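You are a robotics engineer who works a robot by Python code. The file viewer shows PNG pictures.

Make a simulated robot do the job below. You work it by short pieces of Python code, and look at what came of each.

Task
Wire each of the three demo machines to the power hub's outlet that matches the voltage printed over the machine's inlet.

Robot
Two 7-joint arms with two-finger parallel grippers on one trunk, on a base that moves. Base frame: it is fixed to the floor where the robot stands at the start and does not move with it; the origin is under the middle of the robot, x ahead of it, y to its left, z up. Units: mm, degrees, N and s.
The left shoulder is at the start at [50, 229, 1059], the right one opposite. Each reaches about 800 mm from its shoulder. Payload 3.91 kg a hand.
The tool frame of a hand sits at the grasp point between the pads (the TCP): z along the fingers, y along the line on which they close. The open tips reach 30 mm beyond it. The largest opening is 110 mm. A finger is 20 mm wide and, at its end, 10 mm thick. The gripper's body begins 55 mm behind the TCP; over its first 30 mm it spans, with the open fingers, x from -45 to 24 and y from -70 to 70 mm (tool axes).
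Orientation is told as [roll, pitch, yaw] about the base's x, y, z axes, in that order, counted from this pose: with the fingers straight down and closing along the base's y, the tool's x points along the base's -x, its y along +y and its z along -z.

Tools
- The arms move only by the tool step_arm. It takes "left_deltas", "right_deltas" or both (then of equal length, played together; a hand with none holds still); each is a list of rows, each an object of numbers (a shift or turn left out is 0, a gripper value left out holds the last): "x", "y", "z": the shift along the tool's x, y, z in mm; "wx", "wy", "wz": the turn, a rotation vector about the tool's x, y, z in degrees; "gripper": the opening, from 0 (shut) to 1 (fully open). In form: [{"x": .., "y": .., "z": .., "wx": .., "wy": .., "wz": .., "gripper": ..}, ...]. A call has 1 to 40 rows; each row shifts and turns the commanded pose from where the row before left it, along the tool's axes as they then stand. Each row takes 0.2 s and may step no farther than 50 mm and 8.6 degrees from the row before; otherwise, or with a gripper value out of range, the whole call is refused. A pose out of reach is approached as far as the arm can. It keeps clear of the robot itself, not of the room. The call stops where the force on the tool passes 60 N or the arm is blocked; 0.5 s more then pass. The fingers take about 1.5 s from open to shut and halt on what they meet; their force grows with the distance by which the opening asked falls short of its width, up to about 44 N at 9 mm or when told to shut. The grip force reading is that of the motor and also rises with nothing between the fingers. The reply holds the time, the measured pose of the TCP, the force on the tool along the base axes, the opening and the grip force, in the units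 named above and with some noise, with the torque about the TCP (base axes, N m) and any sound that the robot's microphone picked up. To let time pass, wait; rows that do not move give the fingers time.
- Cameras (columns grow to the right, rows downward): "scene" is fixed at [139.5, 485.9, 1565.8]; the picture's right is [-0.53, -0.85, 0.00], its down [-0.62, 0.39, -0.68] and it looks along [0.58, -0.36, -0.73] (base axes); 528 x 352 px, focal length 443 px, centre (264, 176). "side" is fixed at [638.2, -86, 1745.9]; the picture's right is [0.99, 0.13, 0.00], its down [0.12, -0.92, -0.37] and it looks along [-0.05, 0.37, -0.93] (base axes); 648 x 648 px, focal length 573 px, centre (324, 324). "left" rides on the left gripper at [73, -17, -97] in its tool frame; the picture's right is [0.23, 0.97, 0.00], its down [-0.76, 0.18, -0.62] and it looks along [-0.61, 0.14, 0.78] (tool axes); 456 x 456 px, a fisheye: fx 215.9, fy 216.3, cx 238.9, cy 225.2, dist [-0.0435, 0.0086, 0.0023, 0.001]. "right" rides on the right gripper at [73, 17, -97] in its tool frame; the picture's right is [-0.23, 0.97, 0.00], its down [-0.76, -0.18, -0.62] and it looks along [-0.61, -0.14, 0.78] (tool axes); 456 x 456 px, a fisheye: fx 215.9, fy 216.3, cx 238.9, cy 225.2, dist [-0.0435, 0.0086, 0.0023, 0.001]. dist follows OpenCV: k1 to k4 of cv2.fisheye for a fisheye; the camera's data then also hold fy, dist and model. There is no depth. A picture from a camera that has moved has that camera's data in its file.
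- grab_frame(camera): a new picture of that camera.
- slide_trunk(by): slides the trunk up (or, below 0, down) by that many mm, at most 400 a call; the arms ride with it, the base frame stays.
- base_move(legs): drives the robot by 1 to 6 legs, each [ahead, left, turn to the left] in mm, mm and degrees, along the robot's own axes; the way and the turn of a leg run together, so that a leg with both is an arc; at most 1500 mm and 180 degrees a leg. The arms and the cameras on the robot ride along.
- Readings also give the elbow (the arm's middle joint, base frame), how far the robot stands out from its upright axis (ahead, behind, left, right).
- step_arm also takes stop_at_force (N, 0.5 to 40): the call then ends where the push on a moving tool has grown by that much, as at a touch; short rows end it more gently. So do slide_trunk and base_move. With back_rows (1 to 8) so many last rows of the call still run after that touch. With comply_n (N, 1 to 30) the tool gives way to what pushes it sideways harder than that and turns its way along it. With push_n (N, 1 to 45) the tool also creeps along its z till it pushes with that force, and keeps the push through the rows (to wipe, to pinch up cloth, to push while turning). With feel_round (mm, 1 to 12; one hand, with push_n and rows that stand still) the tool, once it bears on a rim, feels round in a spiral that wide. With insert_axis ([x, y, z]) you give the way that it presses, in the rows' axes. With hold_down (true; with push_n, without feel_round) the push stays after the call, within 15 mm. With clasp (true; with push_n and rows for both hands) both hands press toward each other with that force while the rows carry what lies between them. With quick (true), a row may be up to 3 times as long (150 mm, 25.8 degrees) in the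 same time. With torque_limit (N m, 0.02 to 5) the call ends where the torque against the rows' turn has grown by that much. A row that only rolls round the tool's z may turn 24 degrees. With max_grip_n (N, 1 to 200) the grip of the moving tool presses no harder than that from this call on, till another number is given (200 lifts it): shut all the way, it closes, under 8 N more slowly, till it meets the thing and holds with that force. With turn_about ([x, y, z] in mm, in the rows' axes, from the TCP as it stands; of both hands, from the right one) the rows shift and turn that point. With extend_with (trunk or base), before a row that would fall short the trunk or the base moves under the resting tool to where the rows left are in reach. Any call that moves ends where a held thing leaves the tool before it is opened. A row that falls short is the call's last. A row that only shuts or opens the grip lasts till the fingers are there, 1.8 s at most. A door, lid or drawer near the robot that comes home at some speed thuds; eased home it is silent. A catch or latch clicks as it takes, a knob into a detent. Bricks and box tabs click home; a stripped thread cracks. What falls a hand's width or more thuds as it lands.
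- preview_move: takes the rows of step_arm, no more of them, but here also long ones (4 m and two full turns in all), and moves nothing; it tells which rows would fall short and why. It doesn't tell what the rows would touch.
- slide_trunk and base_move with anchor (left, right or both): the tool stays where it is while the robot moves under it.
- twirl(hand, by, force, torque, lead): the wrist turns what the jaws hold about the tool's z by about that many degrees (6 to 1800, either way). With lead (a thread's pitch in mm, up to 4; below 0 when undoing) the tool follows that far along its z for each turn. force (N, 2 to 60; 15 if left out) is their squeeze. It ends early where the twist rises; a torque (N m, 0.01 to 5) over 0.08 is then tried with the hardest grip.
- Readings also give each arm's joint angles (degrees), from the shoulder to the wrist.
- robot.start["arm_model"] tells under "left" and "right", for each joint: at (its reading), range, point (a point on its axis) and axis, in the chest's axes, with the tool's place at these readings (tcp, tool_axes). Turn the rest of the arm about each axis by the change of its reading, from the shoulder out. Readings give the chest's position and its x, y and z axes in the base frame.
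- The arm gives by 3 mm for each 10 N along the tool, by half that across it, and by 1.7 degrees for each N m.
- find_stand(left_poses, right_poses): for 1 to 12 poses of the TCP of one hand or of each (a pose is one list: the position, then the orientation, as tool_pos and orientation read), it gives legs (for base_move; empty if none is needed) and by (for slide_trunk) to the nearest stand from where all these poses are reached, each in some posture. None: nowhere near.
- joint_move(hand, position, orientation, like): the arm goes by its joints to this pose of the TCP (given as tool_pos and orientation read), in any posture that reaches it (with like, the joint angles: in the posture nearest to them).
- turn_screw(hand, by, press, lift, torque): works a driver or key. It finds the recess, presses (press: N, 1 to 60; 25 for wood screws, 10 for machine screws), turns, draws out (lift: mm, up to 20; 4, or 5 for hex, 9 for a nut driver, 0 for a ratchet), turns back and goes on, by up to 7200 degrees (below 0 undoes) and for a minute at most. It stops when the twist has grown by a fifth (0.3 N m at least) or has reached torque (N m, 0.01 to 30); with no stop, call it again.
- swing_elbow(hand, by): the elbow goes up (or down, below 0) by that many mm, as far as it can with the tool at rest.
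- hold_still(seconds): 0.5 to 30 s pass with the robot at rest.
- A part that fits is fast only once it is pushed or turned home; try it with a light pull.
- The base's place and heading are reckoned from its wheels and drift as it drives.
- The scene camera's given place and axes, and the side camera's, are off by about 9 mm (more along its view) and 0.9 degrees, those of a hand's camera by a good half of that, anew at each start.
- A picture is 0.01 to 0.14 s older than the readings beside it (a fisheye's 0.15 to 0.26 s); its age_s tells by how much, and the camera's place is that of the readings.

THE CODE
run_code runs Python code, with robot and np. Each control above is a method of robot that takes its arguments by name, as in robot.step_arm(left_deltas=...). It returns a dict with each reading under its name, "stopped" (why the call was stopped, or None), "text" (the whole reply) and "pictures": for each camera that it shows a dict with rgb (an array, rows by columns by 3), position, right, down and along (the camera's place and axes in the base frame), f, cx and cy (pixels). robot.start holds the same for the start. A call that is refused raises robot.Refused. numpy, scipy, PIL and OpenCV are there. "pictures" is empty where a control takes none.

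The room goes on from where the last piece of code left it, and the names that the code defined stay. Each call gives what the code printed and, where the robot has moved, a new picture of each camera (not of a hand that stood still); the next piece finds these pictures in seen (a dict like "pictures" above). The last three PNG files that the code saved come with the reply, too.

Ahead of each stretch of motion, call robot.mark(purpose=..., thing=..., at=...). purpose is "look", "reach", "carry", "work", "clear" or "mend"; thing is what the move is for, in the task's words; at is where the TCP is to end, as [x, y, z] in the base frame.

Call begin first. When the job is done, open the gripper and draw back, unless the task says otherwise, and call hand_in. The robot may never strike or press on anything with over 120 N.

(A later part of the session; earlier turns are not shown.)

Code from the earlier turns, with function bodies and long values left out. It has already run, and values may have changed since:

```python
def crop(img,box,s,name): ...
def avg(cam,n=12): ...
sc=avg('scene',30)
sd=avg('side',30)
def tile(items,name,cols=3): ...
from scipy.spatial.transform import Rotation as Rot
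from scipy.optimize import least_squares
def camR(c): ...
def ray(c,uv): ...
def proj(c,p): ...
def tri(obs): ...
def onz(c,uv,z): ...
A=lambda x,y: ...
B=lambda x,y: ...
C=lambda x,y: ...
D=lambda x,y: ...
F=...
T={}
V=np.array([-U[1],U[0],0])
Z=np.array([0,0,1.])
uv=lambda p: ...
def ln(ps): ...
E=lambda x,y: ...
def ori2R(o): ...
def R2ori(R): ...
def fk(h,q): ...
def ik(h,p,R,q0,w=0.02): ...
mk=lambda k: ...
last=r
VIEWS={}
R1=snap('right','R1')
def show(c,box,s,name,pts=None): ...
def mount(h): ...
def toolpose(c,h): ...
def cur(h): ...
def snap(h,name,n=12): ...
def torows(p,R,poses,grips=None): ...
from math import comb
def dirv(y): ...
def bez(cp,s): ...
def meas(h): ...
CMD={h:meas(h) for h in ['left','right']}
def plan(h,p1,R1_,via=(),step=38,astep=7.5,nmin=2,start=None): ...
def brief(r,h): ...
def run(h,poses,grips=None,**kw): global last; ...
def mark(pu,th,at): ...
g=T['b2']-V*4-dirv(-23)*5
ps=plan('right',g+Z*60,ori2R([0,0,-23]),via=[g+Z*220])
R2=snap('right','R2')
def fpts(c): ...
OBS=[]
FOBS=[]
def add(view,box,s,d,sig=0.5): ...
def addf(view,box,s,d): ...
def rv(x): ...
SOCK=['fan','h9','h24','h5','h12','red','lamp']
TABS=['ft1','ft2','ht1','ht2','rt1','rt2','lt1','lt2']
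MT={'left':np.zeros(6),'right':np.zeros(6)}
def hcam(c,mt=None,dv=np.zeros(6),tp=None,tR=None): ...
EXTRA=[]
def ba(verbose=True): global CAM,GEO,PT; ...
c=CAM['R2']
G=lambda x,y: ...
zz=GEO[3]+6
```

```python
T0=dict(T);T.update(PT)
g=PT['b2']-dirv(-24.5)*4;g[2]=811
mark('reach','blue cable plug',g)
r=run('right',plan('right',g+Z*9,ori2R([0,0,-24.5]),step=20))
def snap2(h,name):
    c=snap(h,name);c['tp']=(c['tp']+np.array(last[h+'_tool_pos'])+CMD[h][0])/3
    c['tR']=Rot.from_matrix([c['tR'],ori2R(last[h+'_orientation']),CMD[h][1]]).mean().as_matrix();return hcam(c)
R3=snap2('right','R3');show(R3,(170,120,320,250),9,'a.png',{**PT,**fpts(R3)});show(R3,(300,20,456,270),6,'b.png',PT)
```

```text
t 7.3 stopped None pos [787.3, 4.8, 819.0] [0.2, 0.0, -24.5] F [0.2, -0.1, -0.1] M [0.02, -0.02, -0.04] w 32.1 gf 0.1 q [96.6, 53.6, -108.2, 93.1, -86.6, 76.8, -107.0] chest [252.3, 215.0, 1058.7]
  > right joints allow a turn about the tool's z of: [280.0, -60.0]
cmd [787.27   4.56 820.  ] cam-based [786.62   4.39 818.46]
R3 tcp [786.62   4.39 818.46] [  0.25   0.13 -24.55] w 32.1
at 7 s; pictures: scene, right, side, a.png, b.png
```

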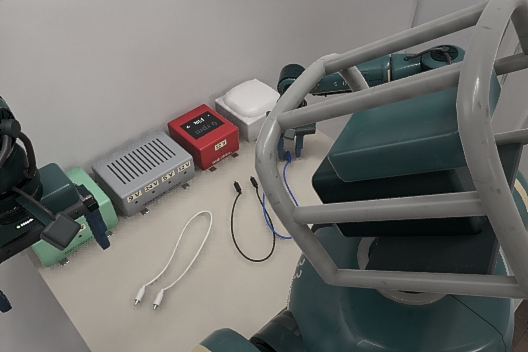

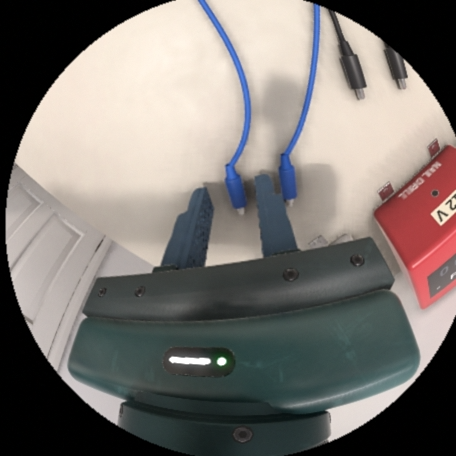

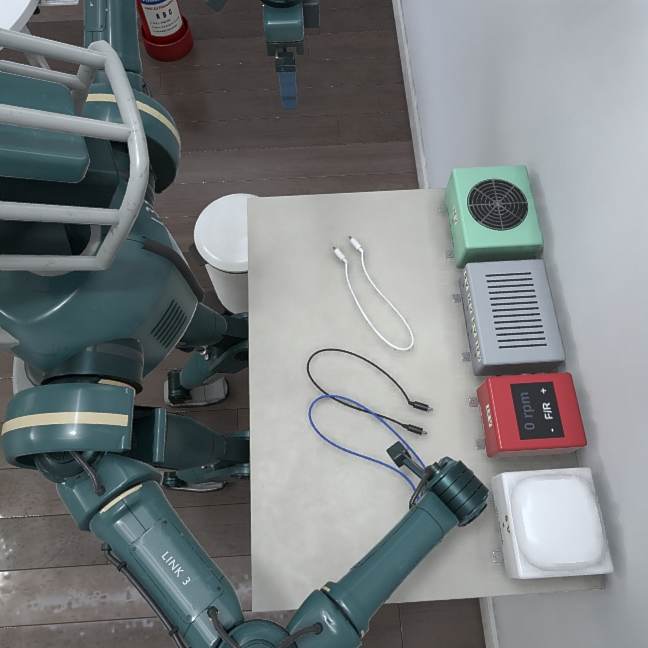

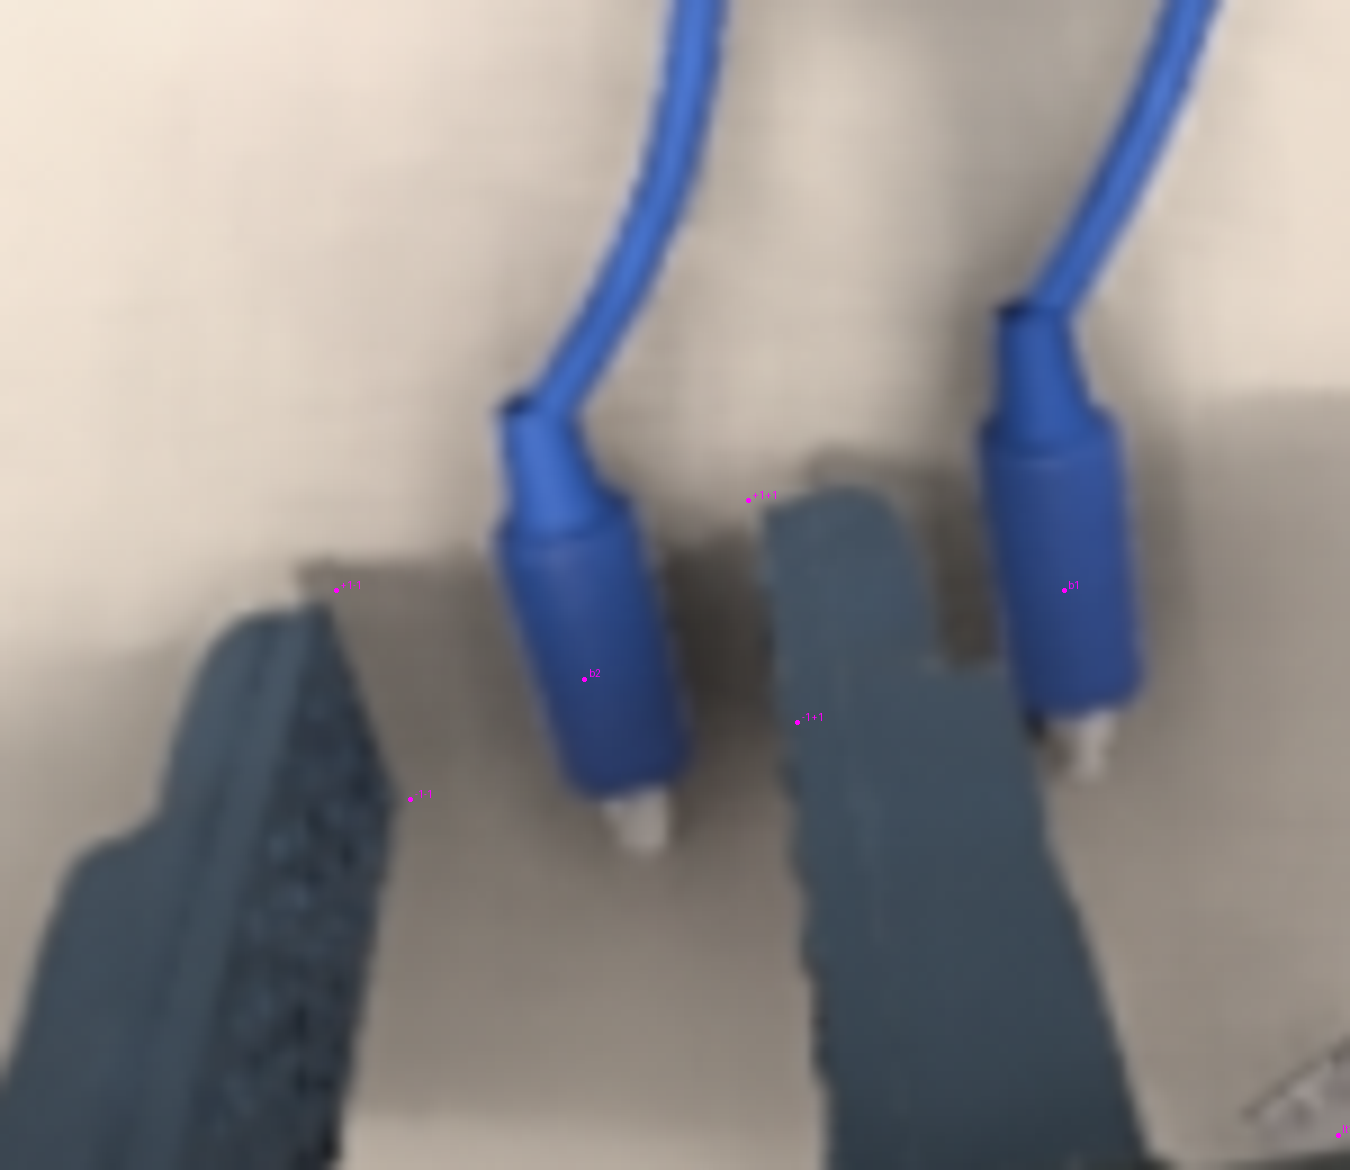

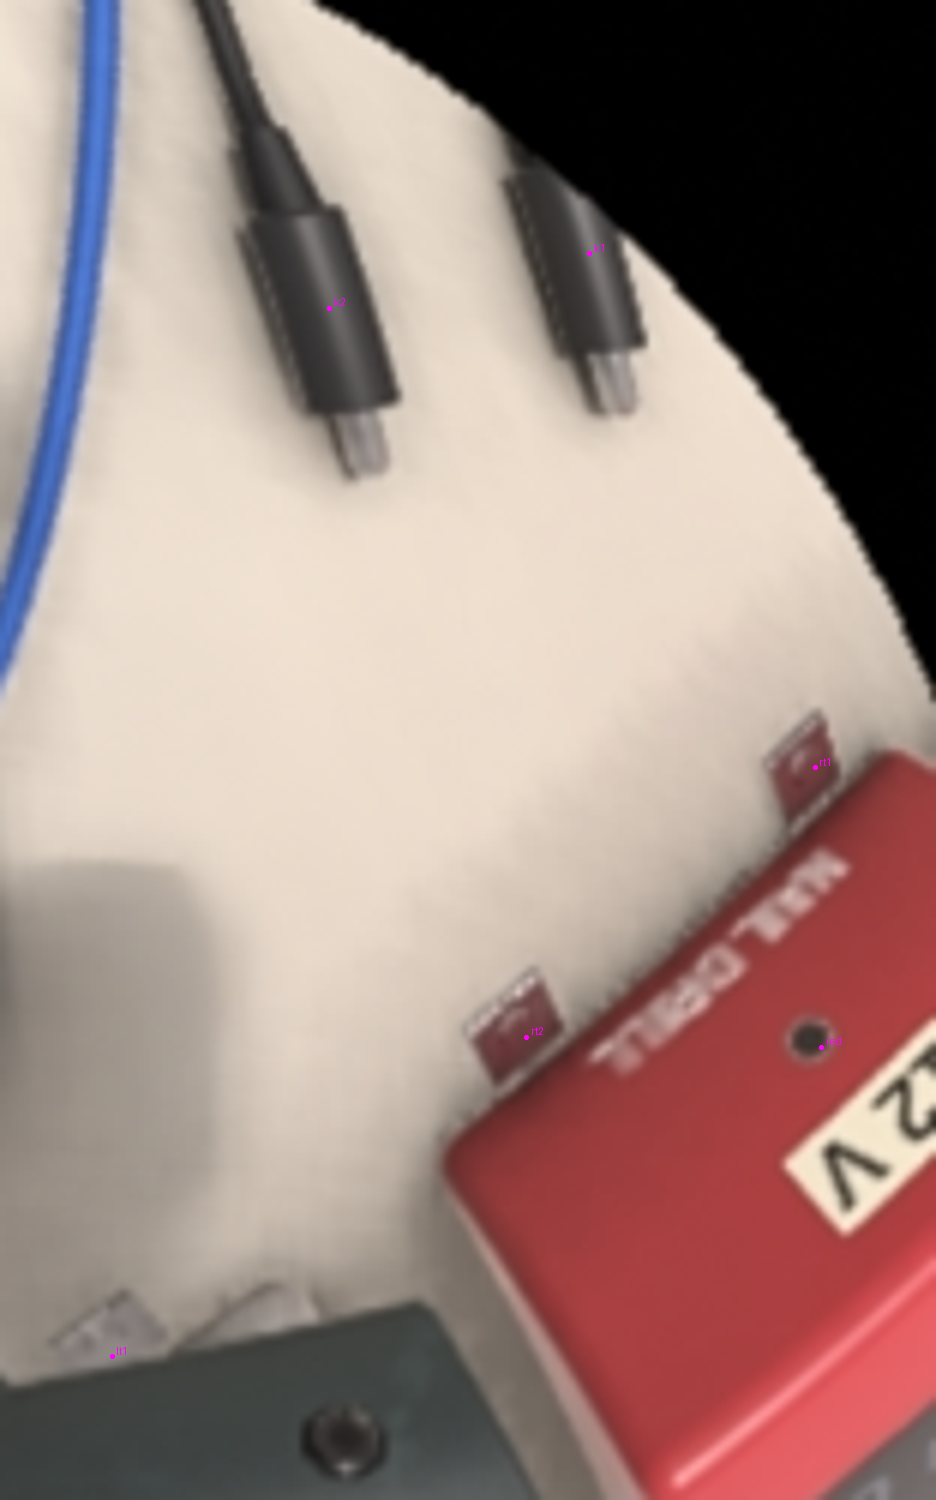

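```python
add('R3',(170,120),9,{'b2':(598,648),'b1':(1066,572)},.4)
add('R3',(300,20),6,{'k2':(322,318),'k1':(577,262),'rt1':(804,771),'rt2':(515,1028),'red':(810,1040)},.4)
ba(False)
c=CAM['R3'];zz=GEO[3]+6
for a in [(497,535),(566,780),(630,498),(692,755),(642,850),(536,408)]:
    print(a,c['tR'].T@(onz(c,G(*a),zz)-c['tp']))
print(PT['b2'],c['tp'])
```

```text
rms 0.6024276217820039 mt {'left': array([-0.52,  0.47, -1.57,  0.23, -0.14, -0.03]), 'right': array([-0.47,  4.28, -3.57,  0.05,  0.05,  0.25])} 
geo [  9.41  30.13   0.65 777.27  35.02 884.21  10.17] sd [0.19 0.68 0.23 1.54 0.59 0.95 0.18]
{'L1': [0.0, 0.0, 0.0], 'R1': [-0.1, 0.3, -0.2], 'R2': [0.4, 0.0, -1.0], 'R3': [-0.2, -0.3, 1.8], 'sc': [-9.8, -1.2, -6.8], 'sd': [-5.5, -4.9, -6.0]}
(497, 535) [ 7.93 -4.24 37.69]
(566, 780) [-16.03  -4.66  37.66]
(630, 498) [ 8.62  6.74 37.71]
(692, 755) [-16.03   6.35  37.69]
(642, 850) [-24.7    0.    37.67]
(536, 408) [17.83  1.52 37.71]
[791.58   3.04 783.03] [786.81   4.31 820.96]
at 7 s; pictures: none, as the robot has not moved
```

```python
p,R=CMD['right']
rows=[{'y':0.5,'z':4},{'y':0.4,'z':3}]+[{'z':1.2}]*10+[{'z':-1.5}]
r=robot.step_arm(right_deltas=rows,stop_at_force=2.5,back_rows=1);last=r;brief(r,'right')
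CMD['right']=meas('right')
R4=snap2('right','R4');show(R4,(170,120,320,250),9,'a.png',{**PT,**fpts(R4)});show(R4,(300,20,456,270),6,'b.png',PT)
```

```text
t 10.3 stopped None pos [788.4, 4.9, 811.9] [0.2, 0.0, -24.5] F [-0.2, -0.9, -0.1] M [-0.04, 0.02, 0.01] w 32.1 gf 0.0 q [95.6, 53.2, -108.2, 92.3, -87.0, 75.9, -107.3] chest [252.3, 215.0, 1058.7]
  > right joints allow a turn about the tool's z of: [280.0, -60.0]
  > a touch in row 6; it went on from row 13
R4 tcp [789.55   3.81 811.58] [  0.29   0.11 -24.58] w 32.1
at 10 s; pictures: scene, right, side, a.png, b.png
```

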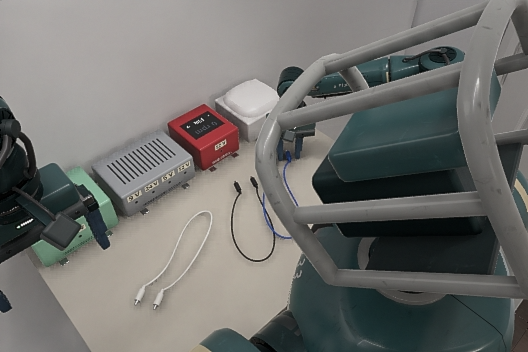

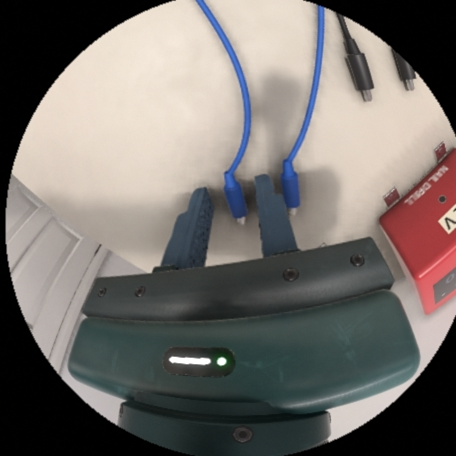

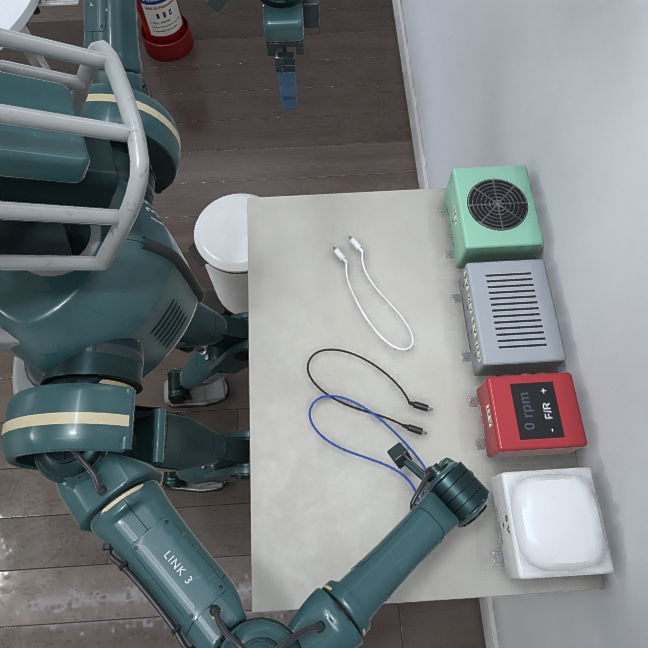

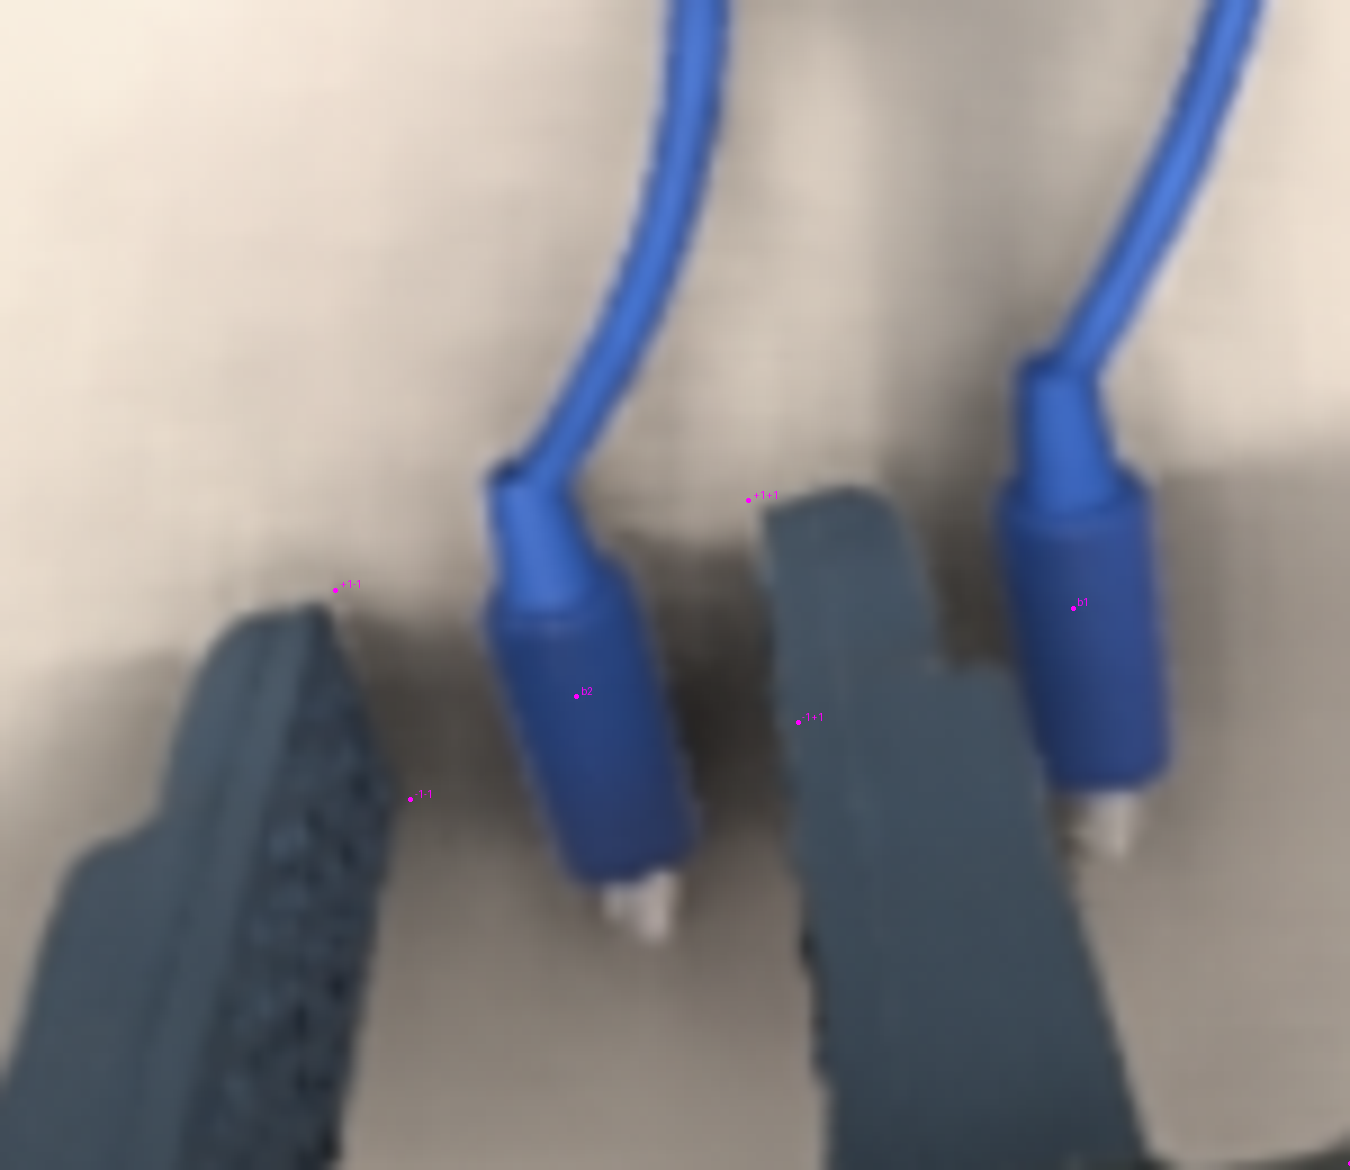

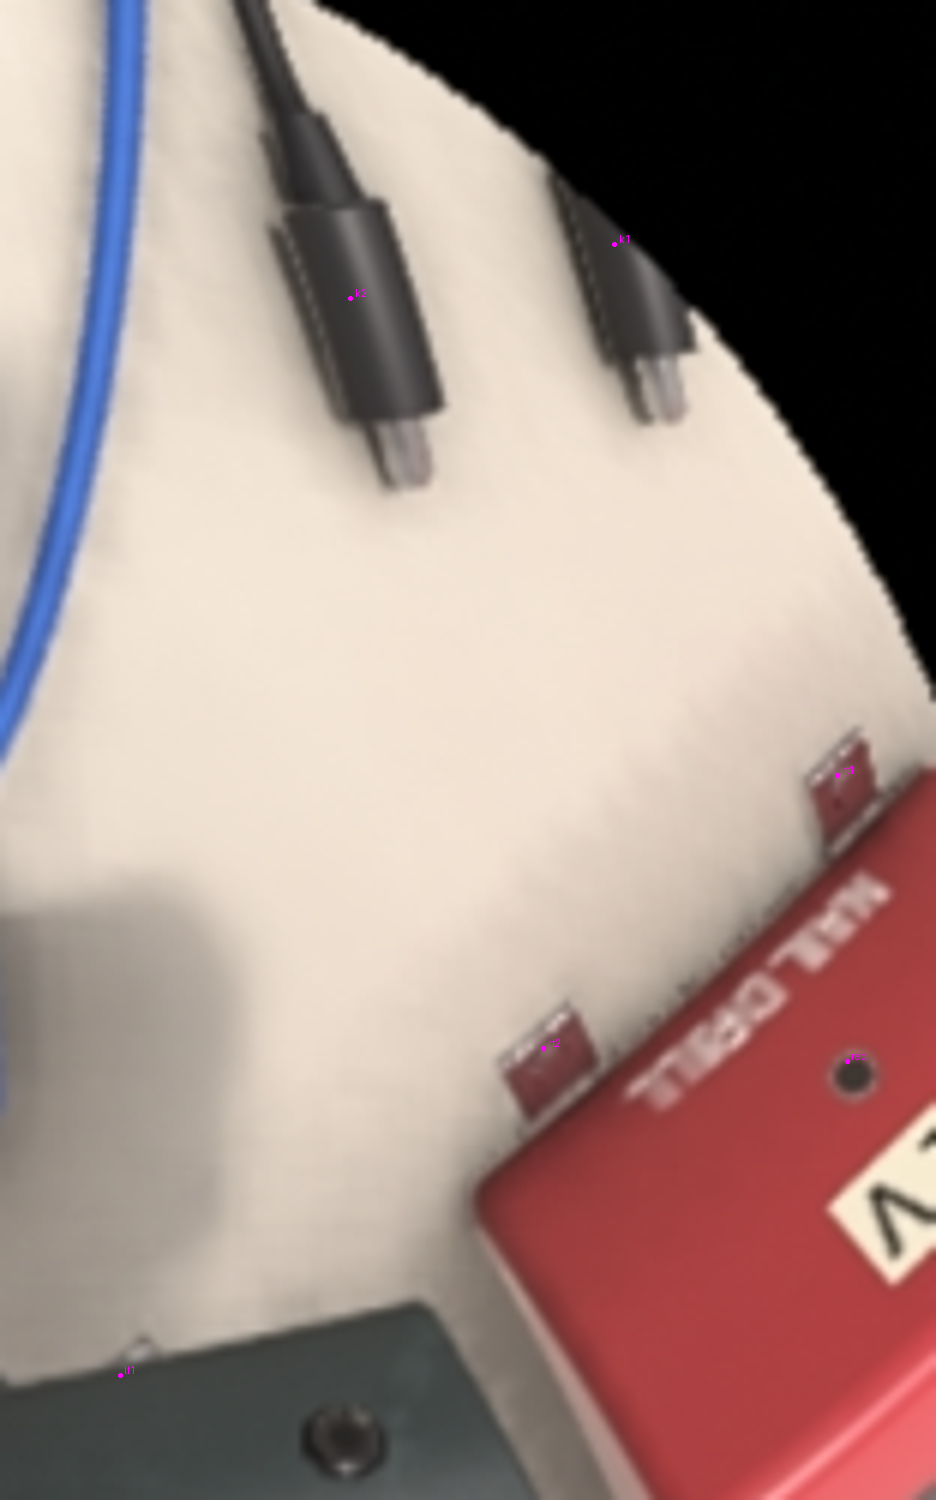

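```python
print([VIEWS[v]['age_s'] for v in ['R1','R2','R3','R4']])
add('R4',(170,120),9,{'b2':(596,728),'b1':(1090,642)},.4)
add('R4',(300,20),6,{'k2':(362,321),'rt1':(843,793),'rt2':(549,1062),'red':(854,1076)},.4)
OBS[:]=[o for o in OBS if o[0]!='R3']
EXTRA.append(lambda pt,g:[(g[3]+g[1]-810.8)/.6])
ba(False)
c=CAM['R4'];zz=GEO[3]+6
for a in [(484,608),(566,872),(628,565),(698,842),(645,935),(526,475)]:
    print(a,c['tR'].T@(onz(c,G(*a),zz)-c['tp']))
print(PT['b2'],c['tp'],PT['lamp'])
r=robot.step_arm(right_deltas=[{'gripper':0}]);last=r;brief(r,'right')
R5=snap2('right','R5');show(R5,(170,120,320,250),9,'a.png',fpts(R5))
```

```text
[0.207, 0.219, 0.217, 0.211]
rms 0.5564916761994383 mt {'left': array([-1.03, -0.52, -1.83,  0.33, -0.2 , -0.05]), 'right': array([ 0.43,  4.51, -4.11,  0.09, -0.14,  0.28])} 
geo [  9.49  30.16   0.86 780.24  34.79 884.16  10.23] sd [0.18 0.69 0.19 0.89 0.57 0.97 0.18]
{'L1': [0.0, -0.0, 0.0], 'R1': [-0.0, 0.1, -0.1], 'R2': [1.4, -0.0, 0.0], 'R4': [-1.2, 0.0, 0.4], 'sc': [-7.4, -2.7, -6.5], 'sd': [-3.9, -5.2, -6.5]}
(484, 608) [ 7.89 -4.62 25.88]
(566, 872) [-17.24  -4.71  25.85]
(628, 565) [ 8.87  6.62 25.93]
(698, 842) [-16.81   6.36  25.9 ]
(645, 935) [-25.1    0.08  25.86]
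(526, 475) [17.74  1.21 25.92]
[792.23   3.27 786.09] [787.76   4.37 812.13] [900.66 -12.61 814.95]
t 11.1 stopped None pos [787.9, 5.3, 812.0] [0.2, 0.0, -24.5] F [0.3, 0.0, -0.1] M [-0.01, 0.02, 0.02] w 10.5 gf 44.1 q [95.6, 53.2, -108.2, 92.4, -87.1, 75.9, -107.2] chest [252.3, 215.0, 1058.7]
  > left_mean force: [-0.05, 0.03, 0.05]
  > right_mean force: [-0.02, -0.07, -0.06]
  > right joints allow a turn about the tool's z of: [280.0, -60.0]
R5 tcp [789.06   4.23 811.67] [  0.3    0.11 -24.58] w 10.5
at 11 s; pictures: scene, right, side, a.png
```

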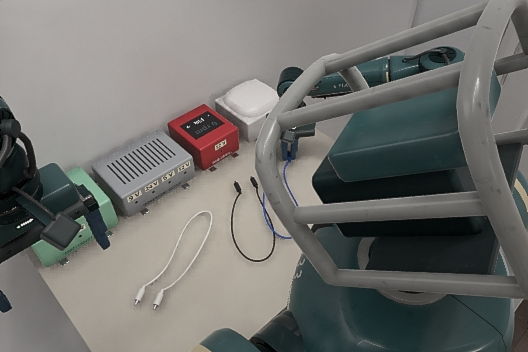

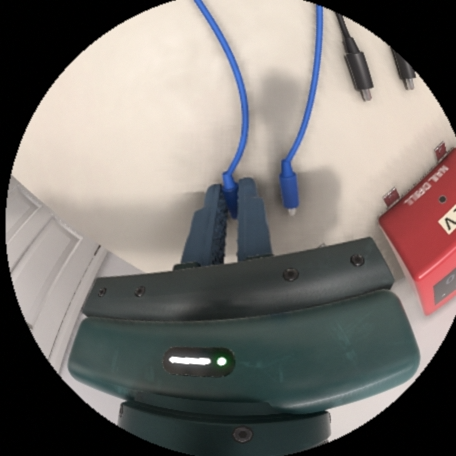

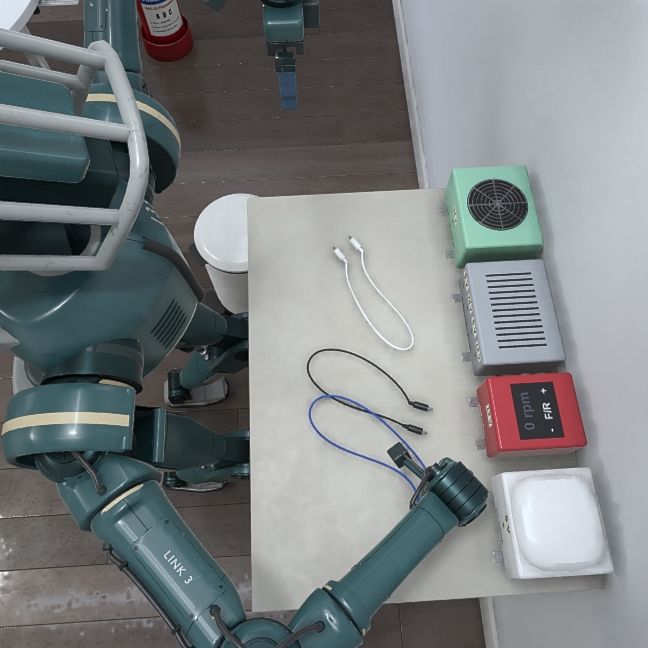

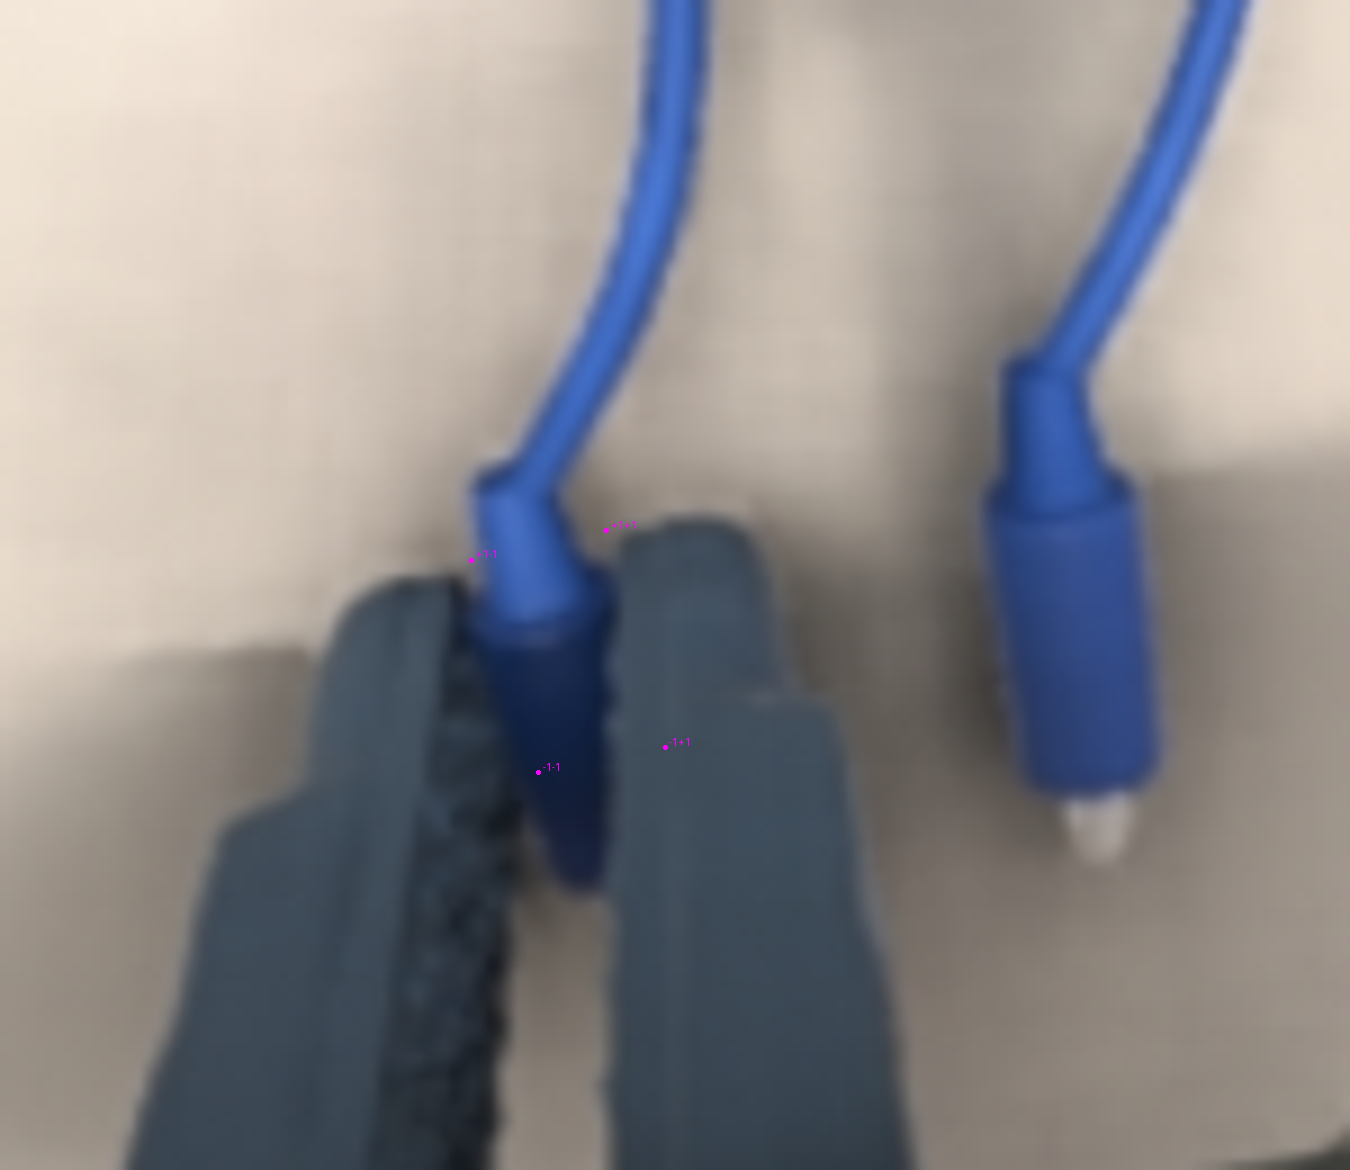

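```python
def incam(h,pt):
    c=hcam(VIEWS['R1' if h=='right' else 'L1'],tp=np.zeros(3),tR=np.eye(3));return proj(c,np.array(pt,float))
ys=np.arange(-25,0,.5);yo=ys[np.argmin([abs(incam('right',[-50,y,26])[0]-(170+560/9)) for y in ys])];print(yo,incam('right',[-50,yo,26]))
Rk=ori2R([0,0,GEO[6]]);tp=PT['lamp']-Rk@np.array([-50,yo,26.2])
mark('carry','blue cable plug to the lamp inlet',PT['lamp']-Rk@np.array([-17,0,26.2]))
ps=plan('right',tp,Rk,via=[CMD['right'][0]+Z*38],step=22)
r=run('right',ps+[ps[-1]])
R6=snap2('right','R6');show(R6,(90,130,370,300),5,'a.png',PT);show(R6,(190,160,280,280),10,'b.png')
```

```text
-13.5 [232.47 249.5 ]
t 13.1 stopped None pos [846.5, -6.1, 840.7] [-0.3, -0.1, 10.0] F [-0.2, -0.6, 0.0] M [0.01, 0.0, 0.02] w 10.5 gf 43.5 q [95.4, 46.7, -104.3, 75.4, -84.0, 81.0, -152.4] chest [252.3, 215.0, 1058.7]
  > right joints allow a turn about the tool's z of: [330.0, -20.0]
cmd [849.06  -8.21 841.15] cam-based [848.03  -8.16 840.08]
R6 tcp [848.03  -8.16 840.08] [-0.21 -0.01 10.04] w 10.5
at 13 s; pictures: scene, right, side, a.png, b.png
```

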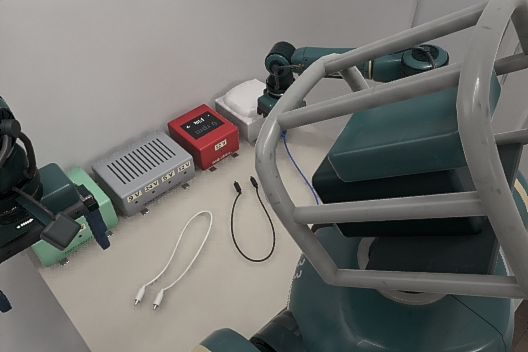

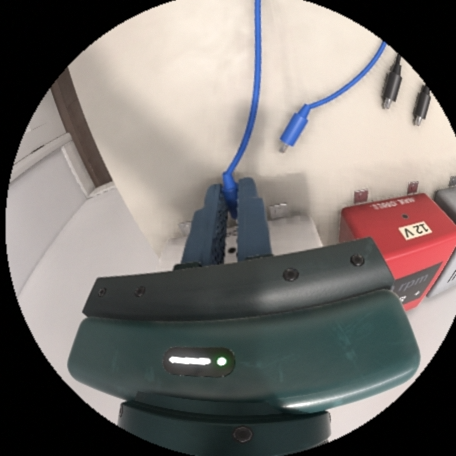

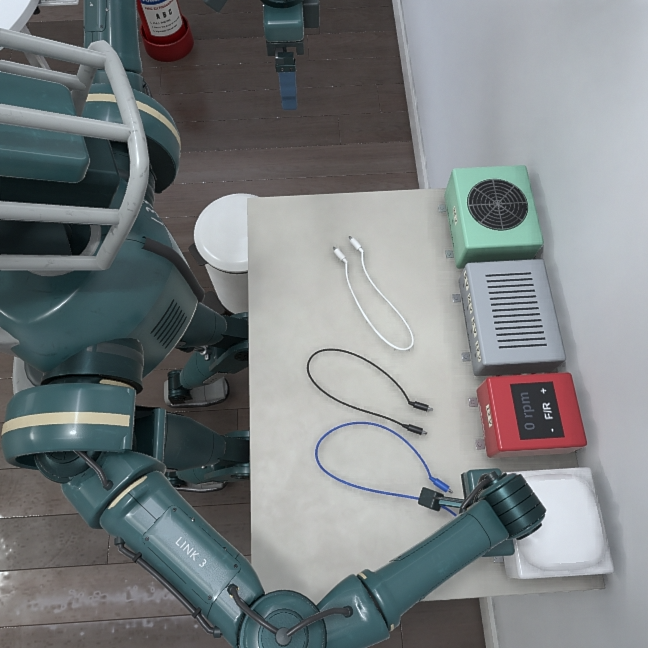

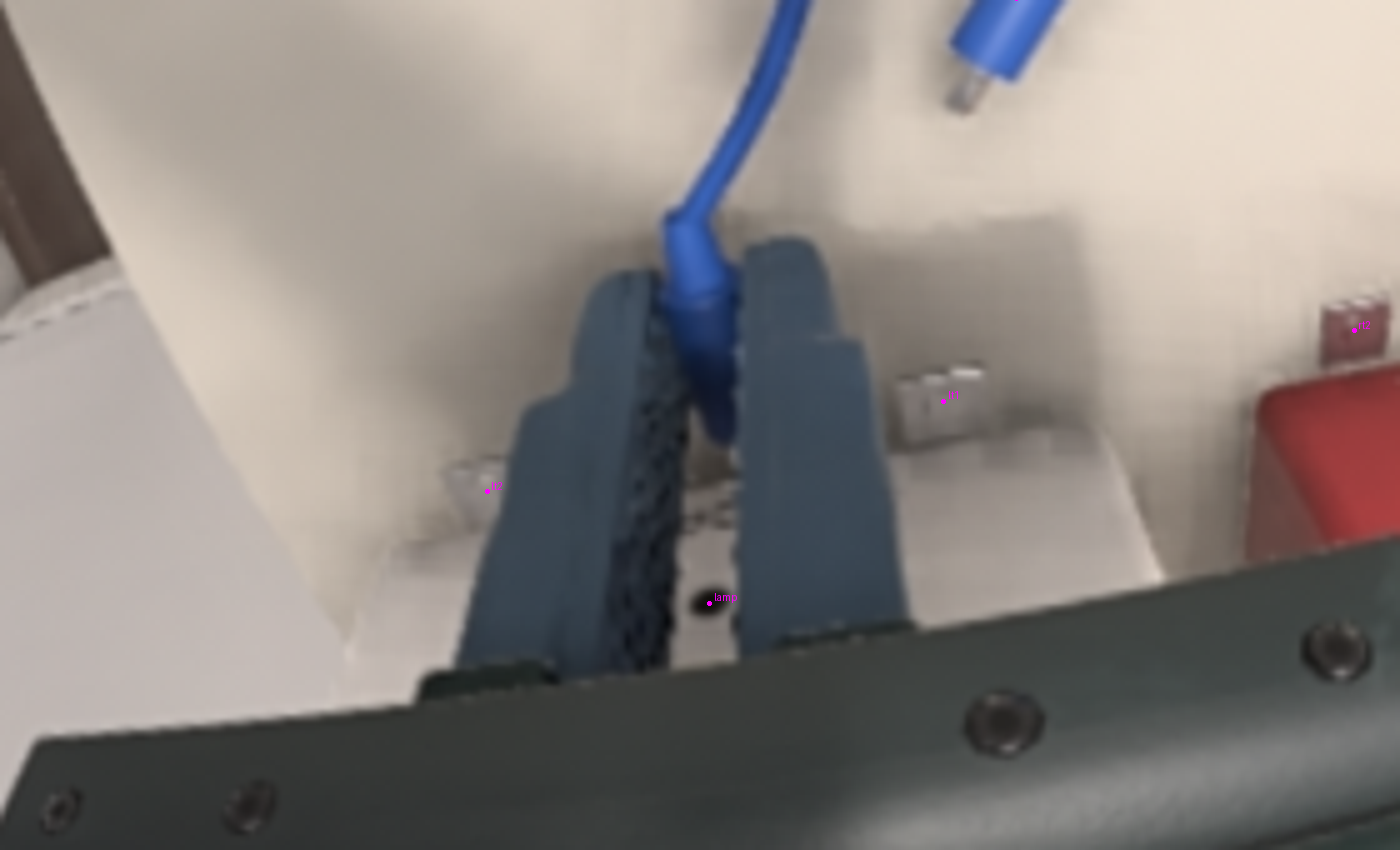

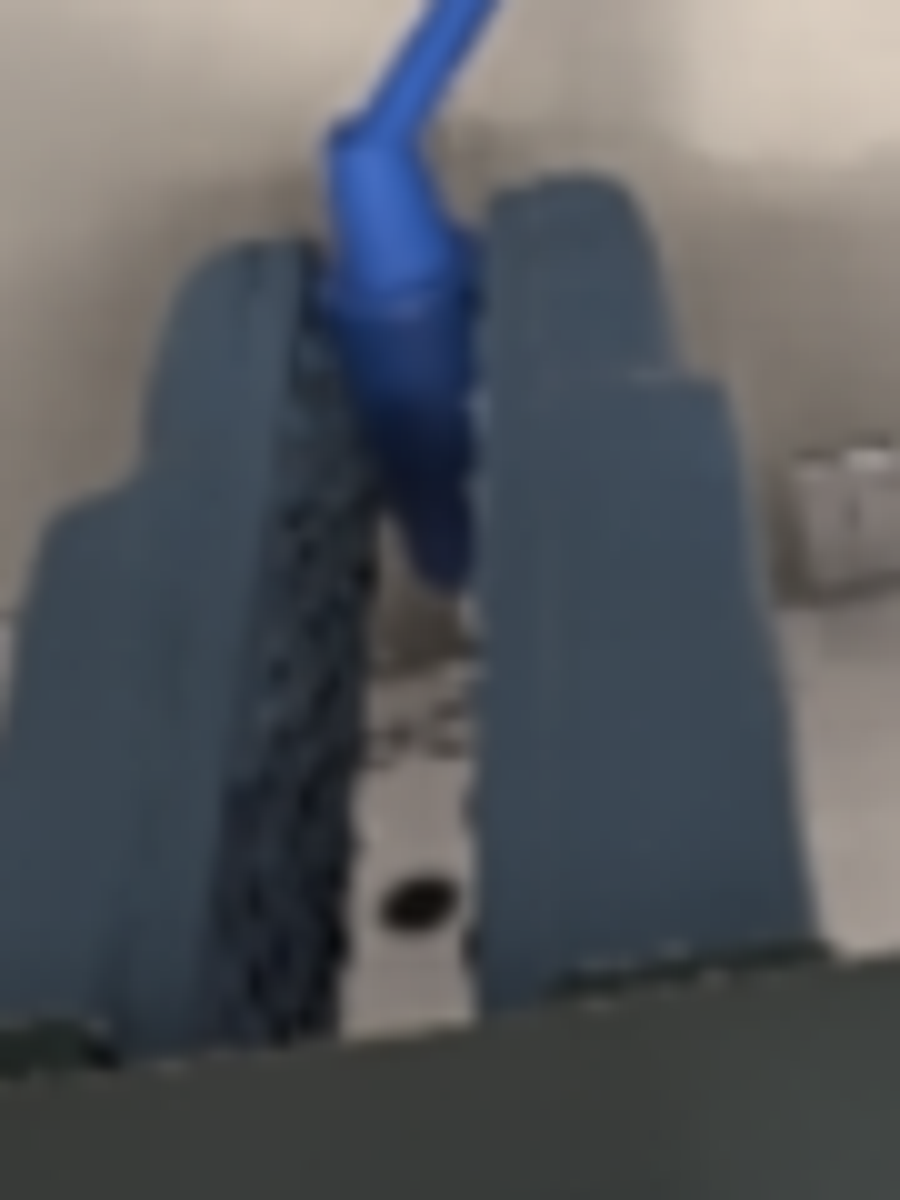

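```python
add('R6',(190,160),10,{'lamp':(419,905)},.2)
add('R6',(90,130),5,{'lt1':(943,403),'rt2':(1354,331)},.5)
show(R6,(330,70,456,260),7,'a.png',PT)
def blob(c,q,rad=7):
    g=c['rgb'].astype(float).max(2);q=np.array(q,float)
    for it in range(4):
        yy,xx=np.mgrid[:456,:456];d=np.hypot(xx+.5-q[0],yy+.5-q[1]);m=d<rad
        bg=np.median(g[(d>=rad-1.5)&m]);mn=g[d<3].min();w=np.clip((bg-g)/(bg-mn)-.3,0,.5)*m
        q=np.array([(w*(xx+.5)).sum(),(w*(yy+.5)).sum()])/w.sum()
    return q
q=blob(R6,proj(R6,PT['red']),5);print(q,proj(R6,PT['red']));add('R6',(0,0),1,{'red':q},.25)
ba(False)
c=CAM['R6'];tl=lambda c,p:c['tR'].T@(p-c['tp'])
print('lamp in tool',tl(c,PT['lamp']))
def ontz(c,q,z):
    o,d=ray(c,q);o=tl(c,o);d=c['tR'].T@d;return o+d*(z-o[2])/d[2]
for a in [(372,135),(405,265),(330,290),(415,572),(382,915),(457,897)]: print(a,ontz(c,(190+a[0]/10,160+a[1]/10),26.2))
```

```text
[405.09 216.44] [404.29 216.4 ]
rms 0.5527615450510651 mt {'left': array([-1.03, -0.65, -1.77,  0.33, -0.2 , -0.04]), 'right': array([ 0.34,  4.55, -4.08,  0.11, -0.12,  0.28])} 
geo [  9.49  30.15   0.84 780.3   34.88 883.8   10.2 ] sd [0.18 0.69 0.19 0.87 0.52 0.74 0.17]
{'L1': [0.0, -0.0, 0.0], 'R1': [-0.0, 0.1, -0.1], 'R2': [1.2, 0.0, 0.1], 'R4': [-1.4, 0.0, 0.5], 'R6': [0.1, -0.1, -0.2], 'sc': [-7.4, -2.8, -6.8], 'sd': [-4.6, -5.1, -6.7]}
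lamp in tool [-50.55 -14.12  25.48]
(372, 135) [17.3   0.25 26.2 ]
(405, 265) [ 7.43 -0.09 26.2 ]
(330, 290) [ 6.77 -5.49 26.2 ]
(415, 572) [-17.52  -5.84  26.2 ]
(382, 915) [-51.67 -17.66  26.2 ]
(457, 897) [-51.   -10.97  26.2 ]
at 13 s; pictures: a.png
```

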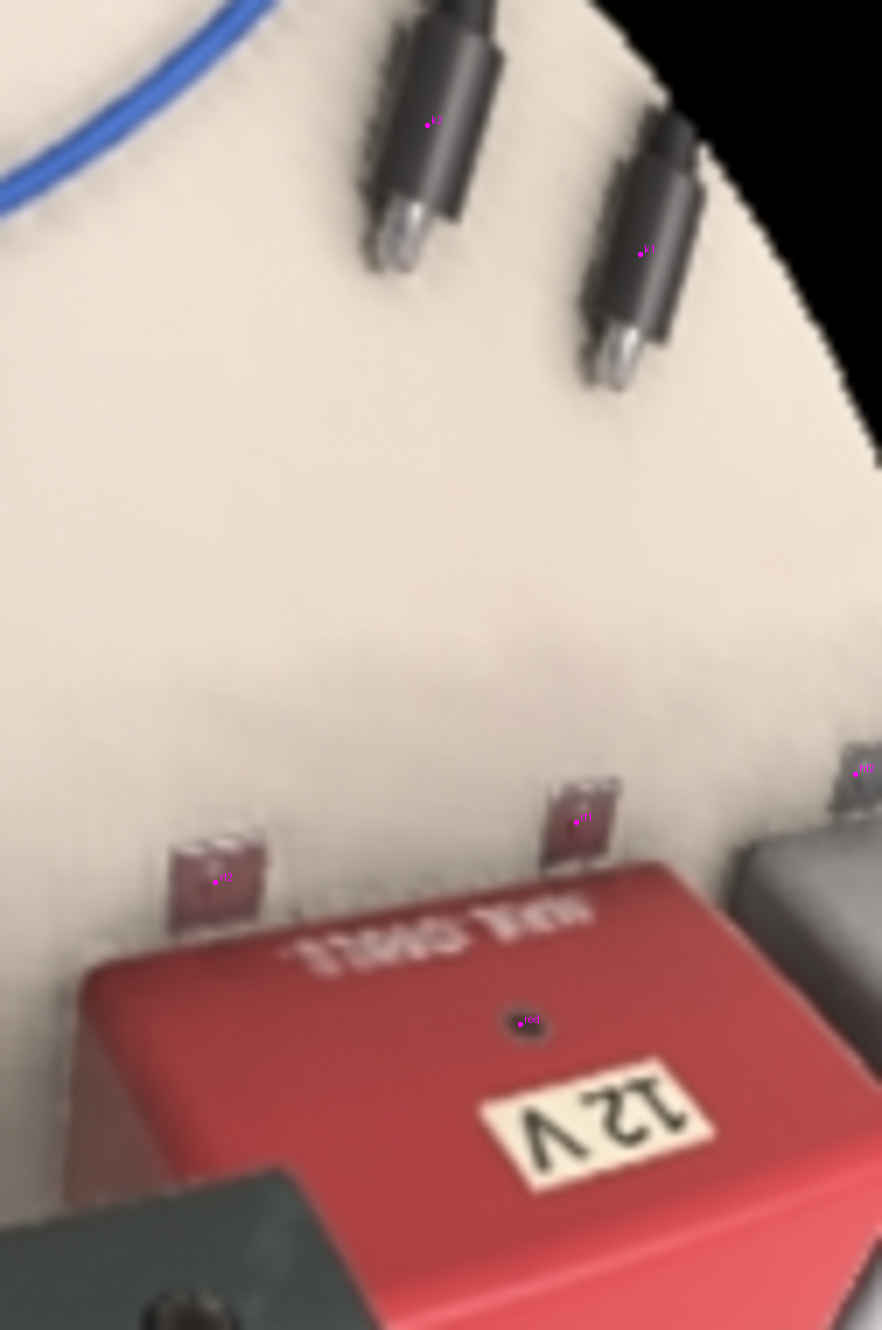

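```python
p,R=CMD['right'];R=R6['tR']
tp=p+R@np.array([-19,-13.9,-0.7])
ps=plan('right',tp,CMD['right'][1],via=[tp+R[:,0]*9],step=9)
r=run('right',ps)
mark('work','blue cable plug into the lamp inlet',tp-R[:,0]*14)
r=robot.step_arm(right_deltas=[{'x':-2}]*8,stop_at_force=5);last=r;brief(r,'right');CMD['right']=meas('right')
R7=snap2('right','R7');print('lamp in tool',tl(R7,PT['lamp']));show(R7,(170,150,456,280),5,'a.png',PT);show(R7,(190,160,280,280),10,'b.png',PT)
```

```text
t 14.3 stopped None pos [867.6, -15.7, 839.6] [-0.2, 0.0, 10.0] F [-0.1, -0.4, -0.2] M [-0.01, -0.02, -0.01] w 10.5 gf 43.6 q [94.5, 44.1, -103.7, 67.6, -83.2, 81.6, -157.4] chest [252.4, 215.1, 1058.7]
  > right joints allow a turn about the tool's z of: [330.0, -10.0]
cmd [870.2  -18.56 841.9 ] cam-based [869.92 -18.22 840.87]
t 16.2 stopped stopped in row 7 (right hand): the force on the tool changed by as much as was asked; the commanded pose now lies on the row's line, as far along as the tool got pos [878.9, -15.9, 840.5] [-0.3, -0.1, 9.9] F [0.9, -1.2, -0.5] M [-0.06, -0.03, -0.03] w 10.5 gf 44.2 q [94.0, 42.1, -103.3, 63.9, -82.9, 81.8, -159.0] chest [252.5, 215.0, 1058.7]
  > right joints allow a turn about the tool's z of: [330.0, -10.0]
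  > stopped in row 7 (right hand): the force on the tool changed by as much as was asked; the commanded pose now lies on the row's line, as far along as the tool got
R7 tcp [878.28 -16.78 840.63] [-0.26 -0.04  9.92] w 10.5
lamp in tool [-21.9    0.01  25.58]
at 16 s; pictures: scene, right, side, a.png, b.png
```

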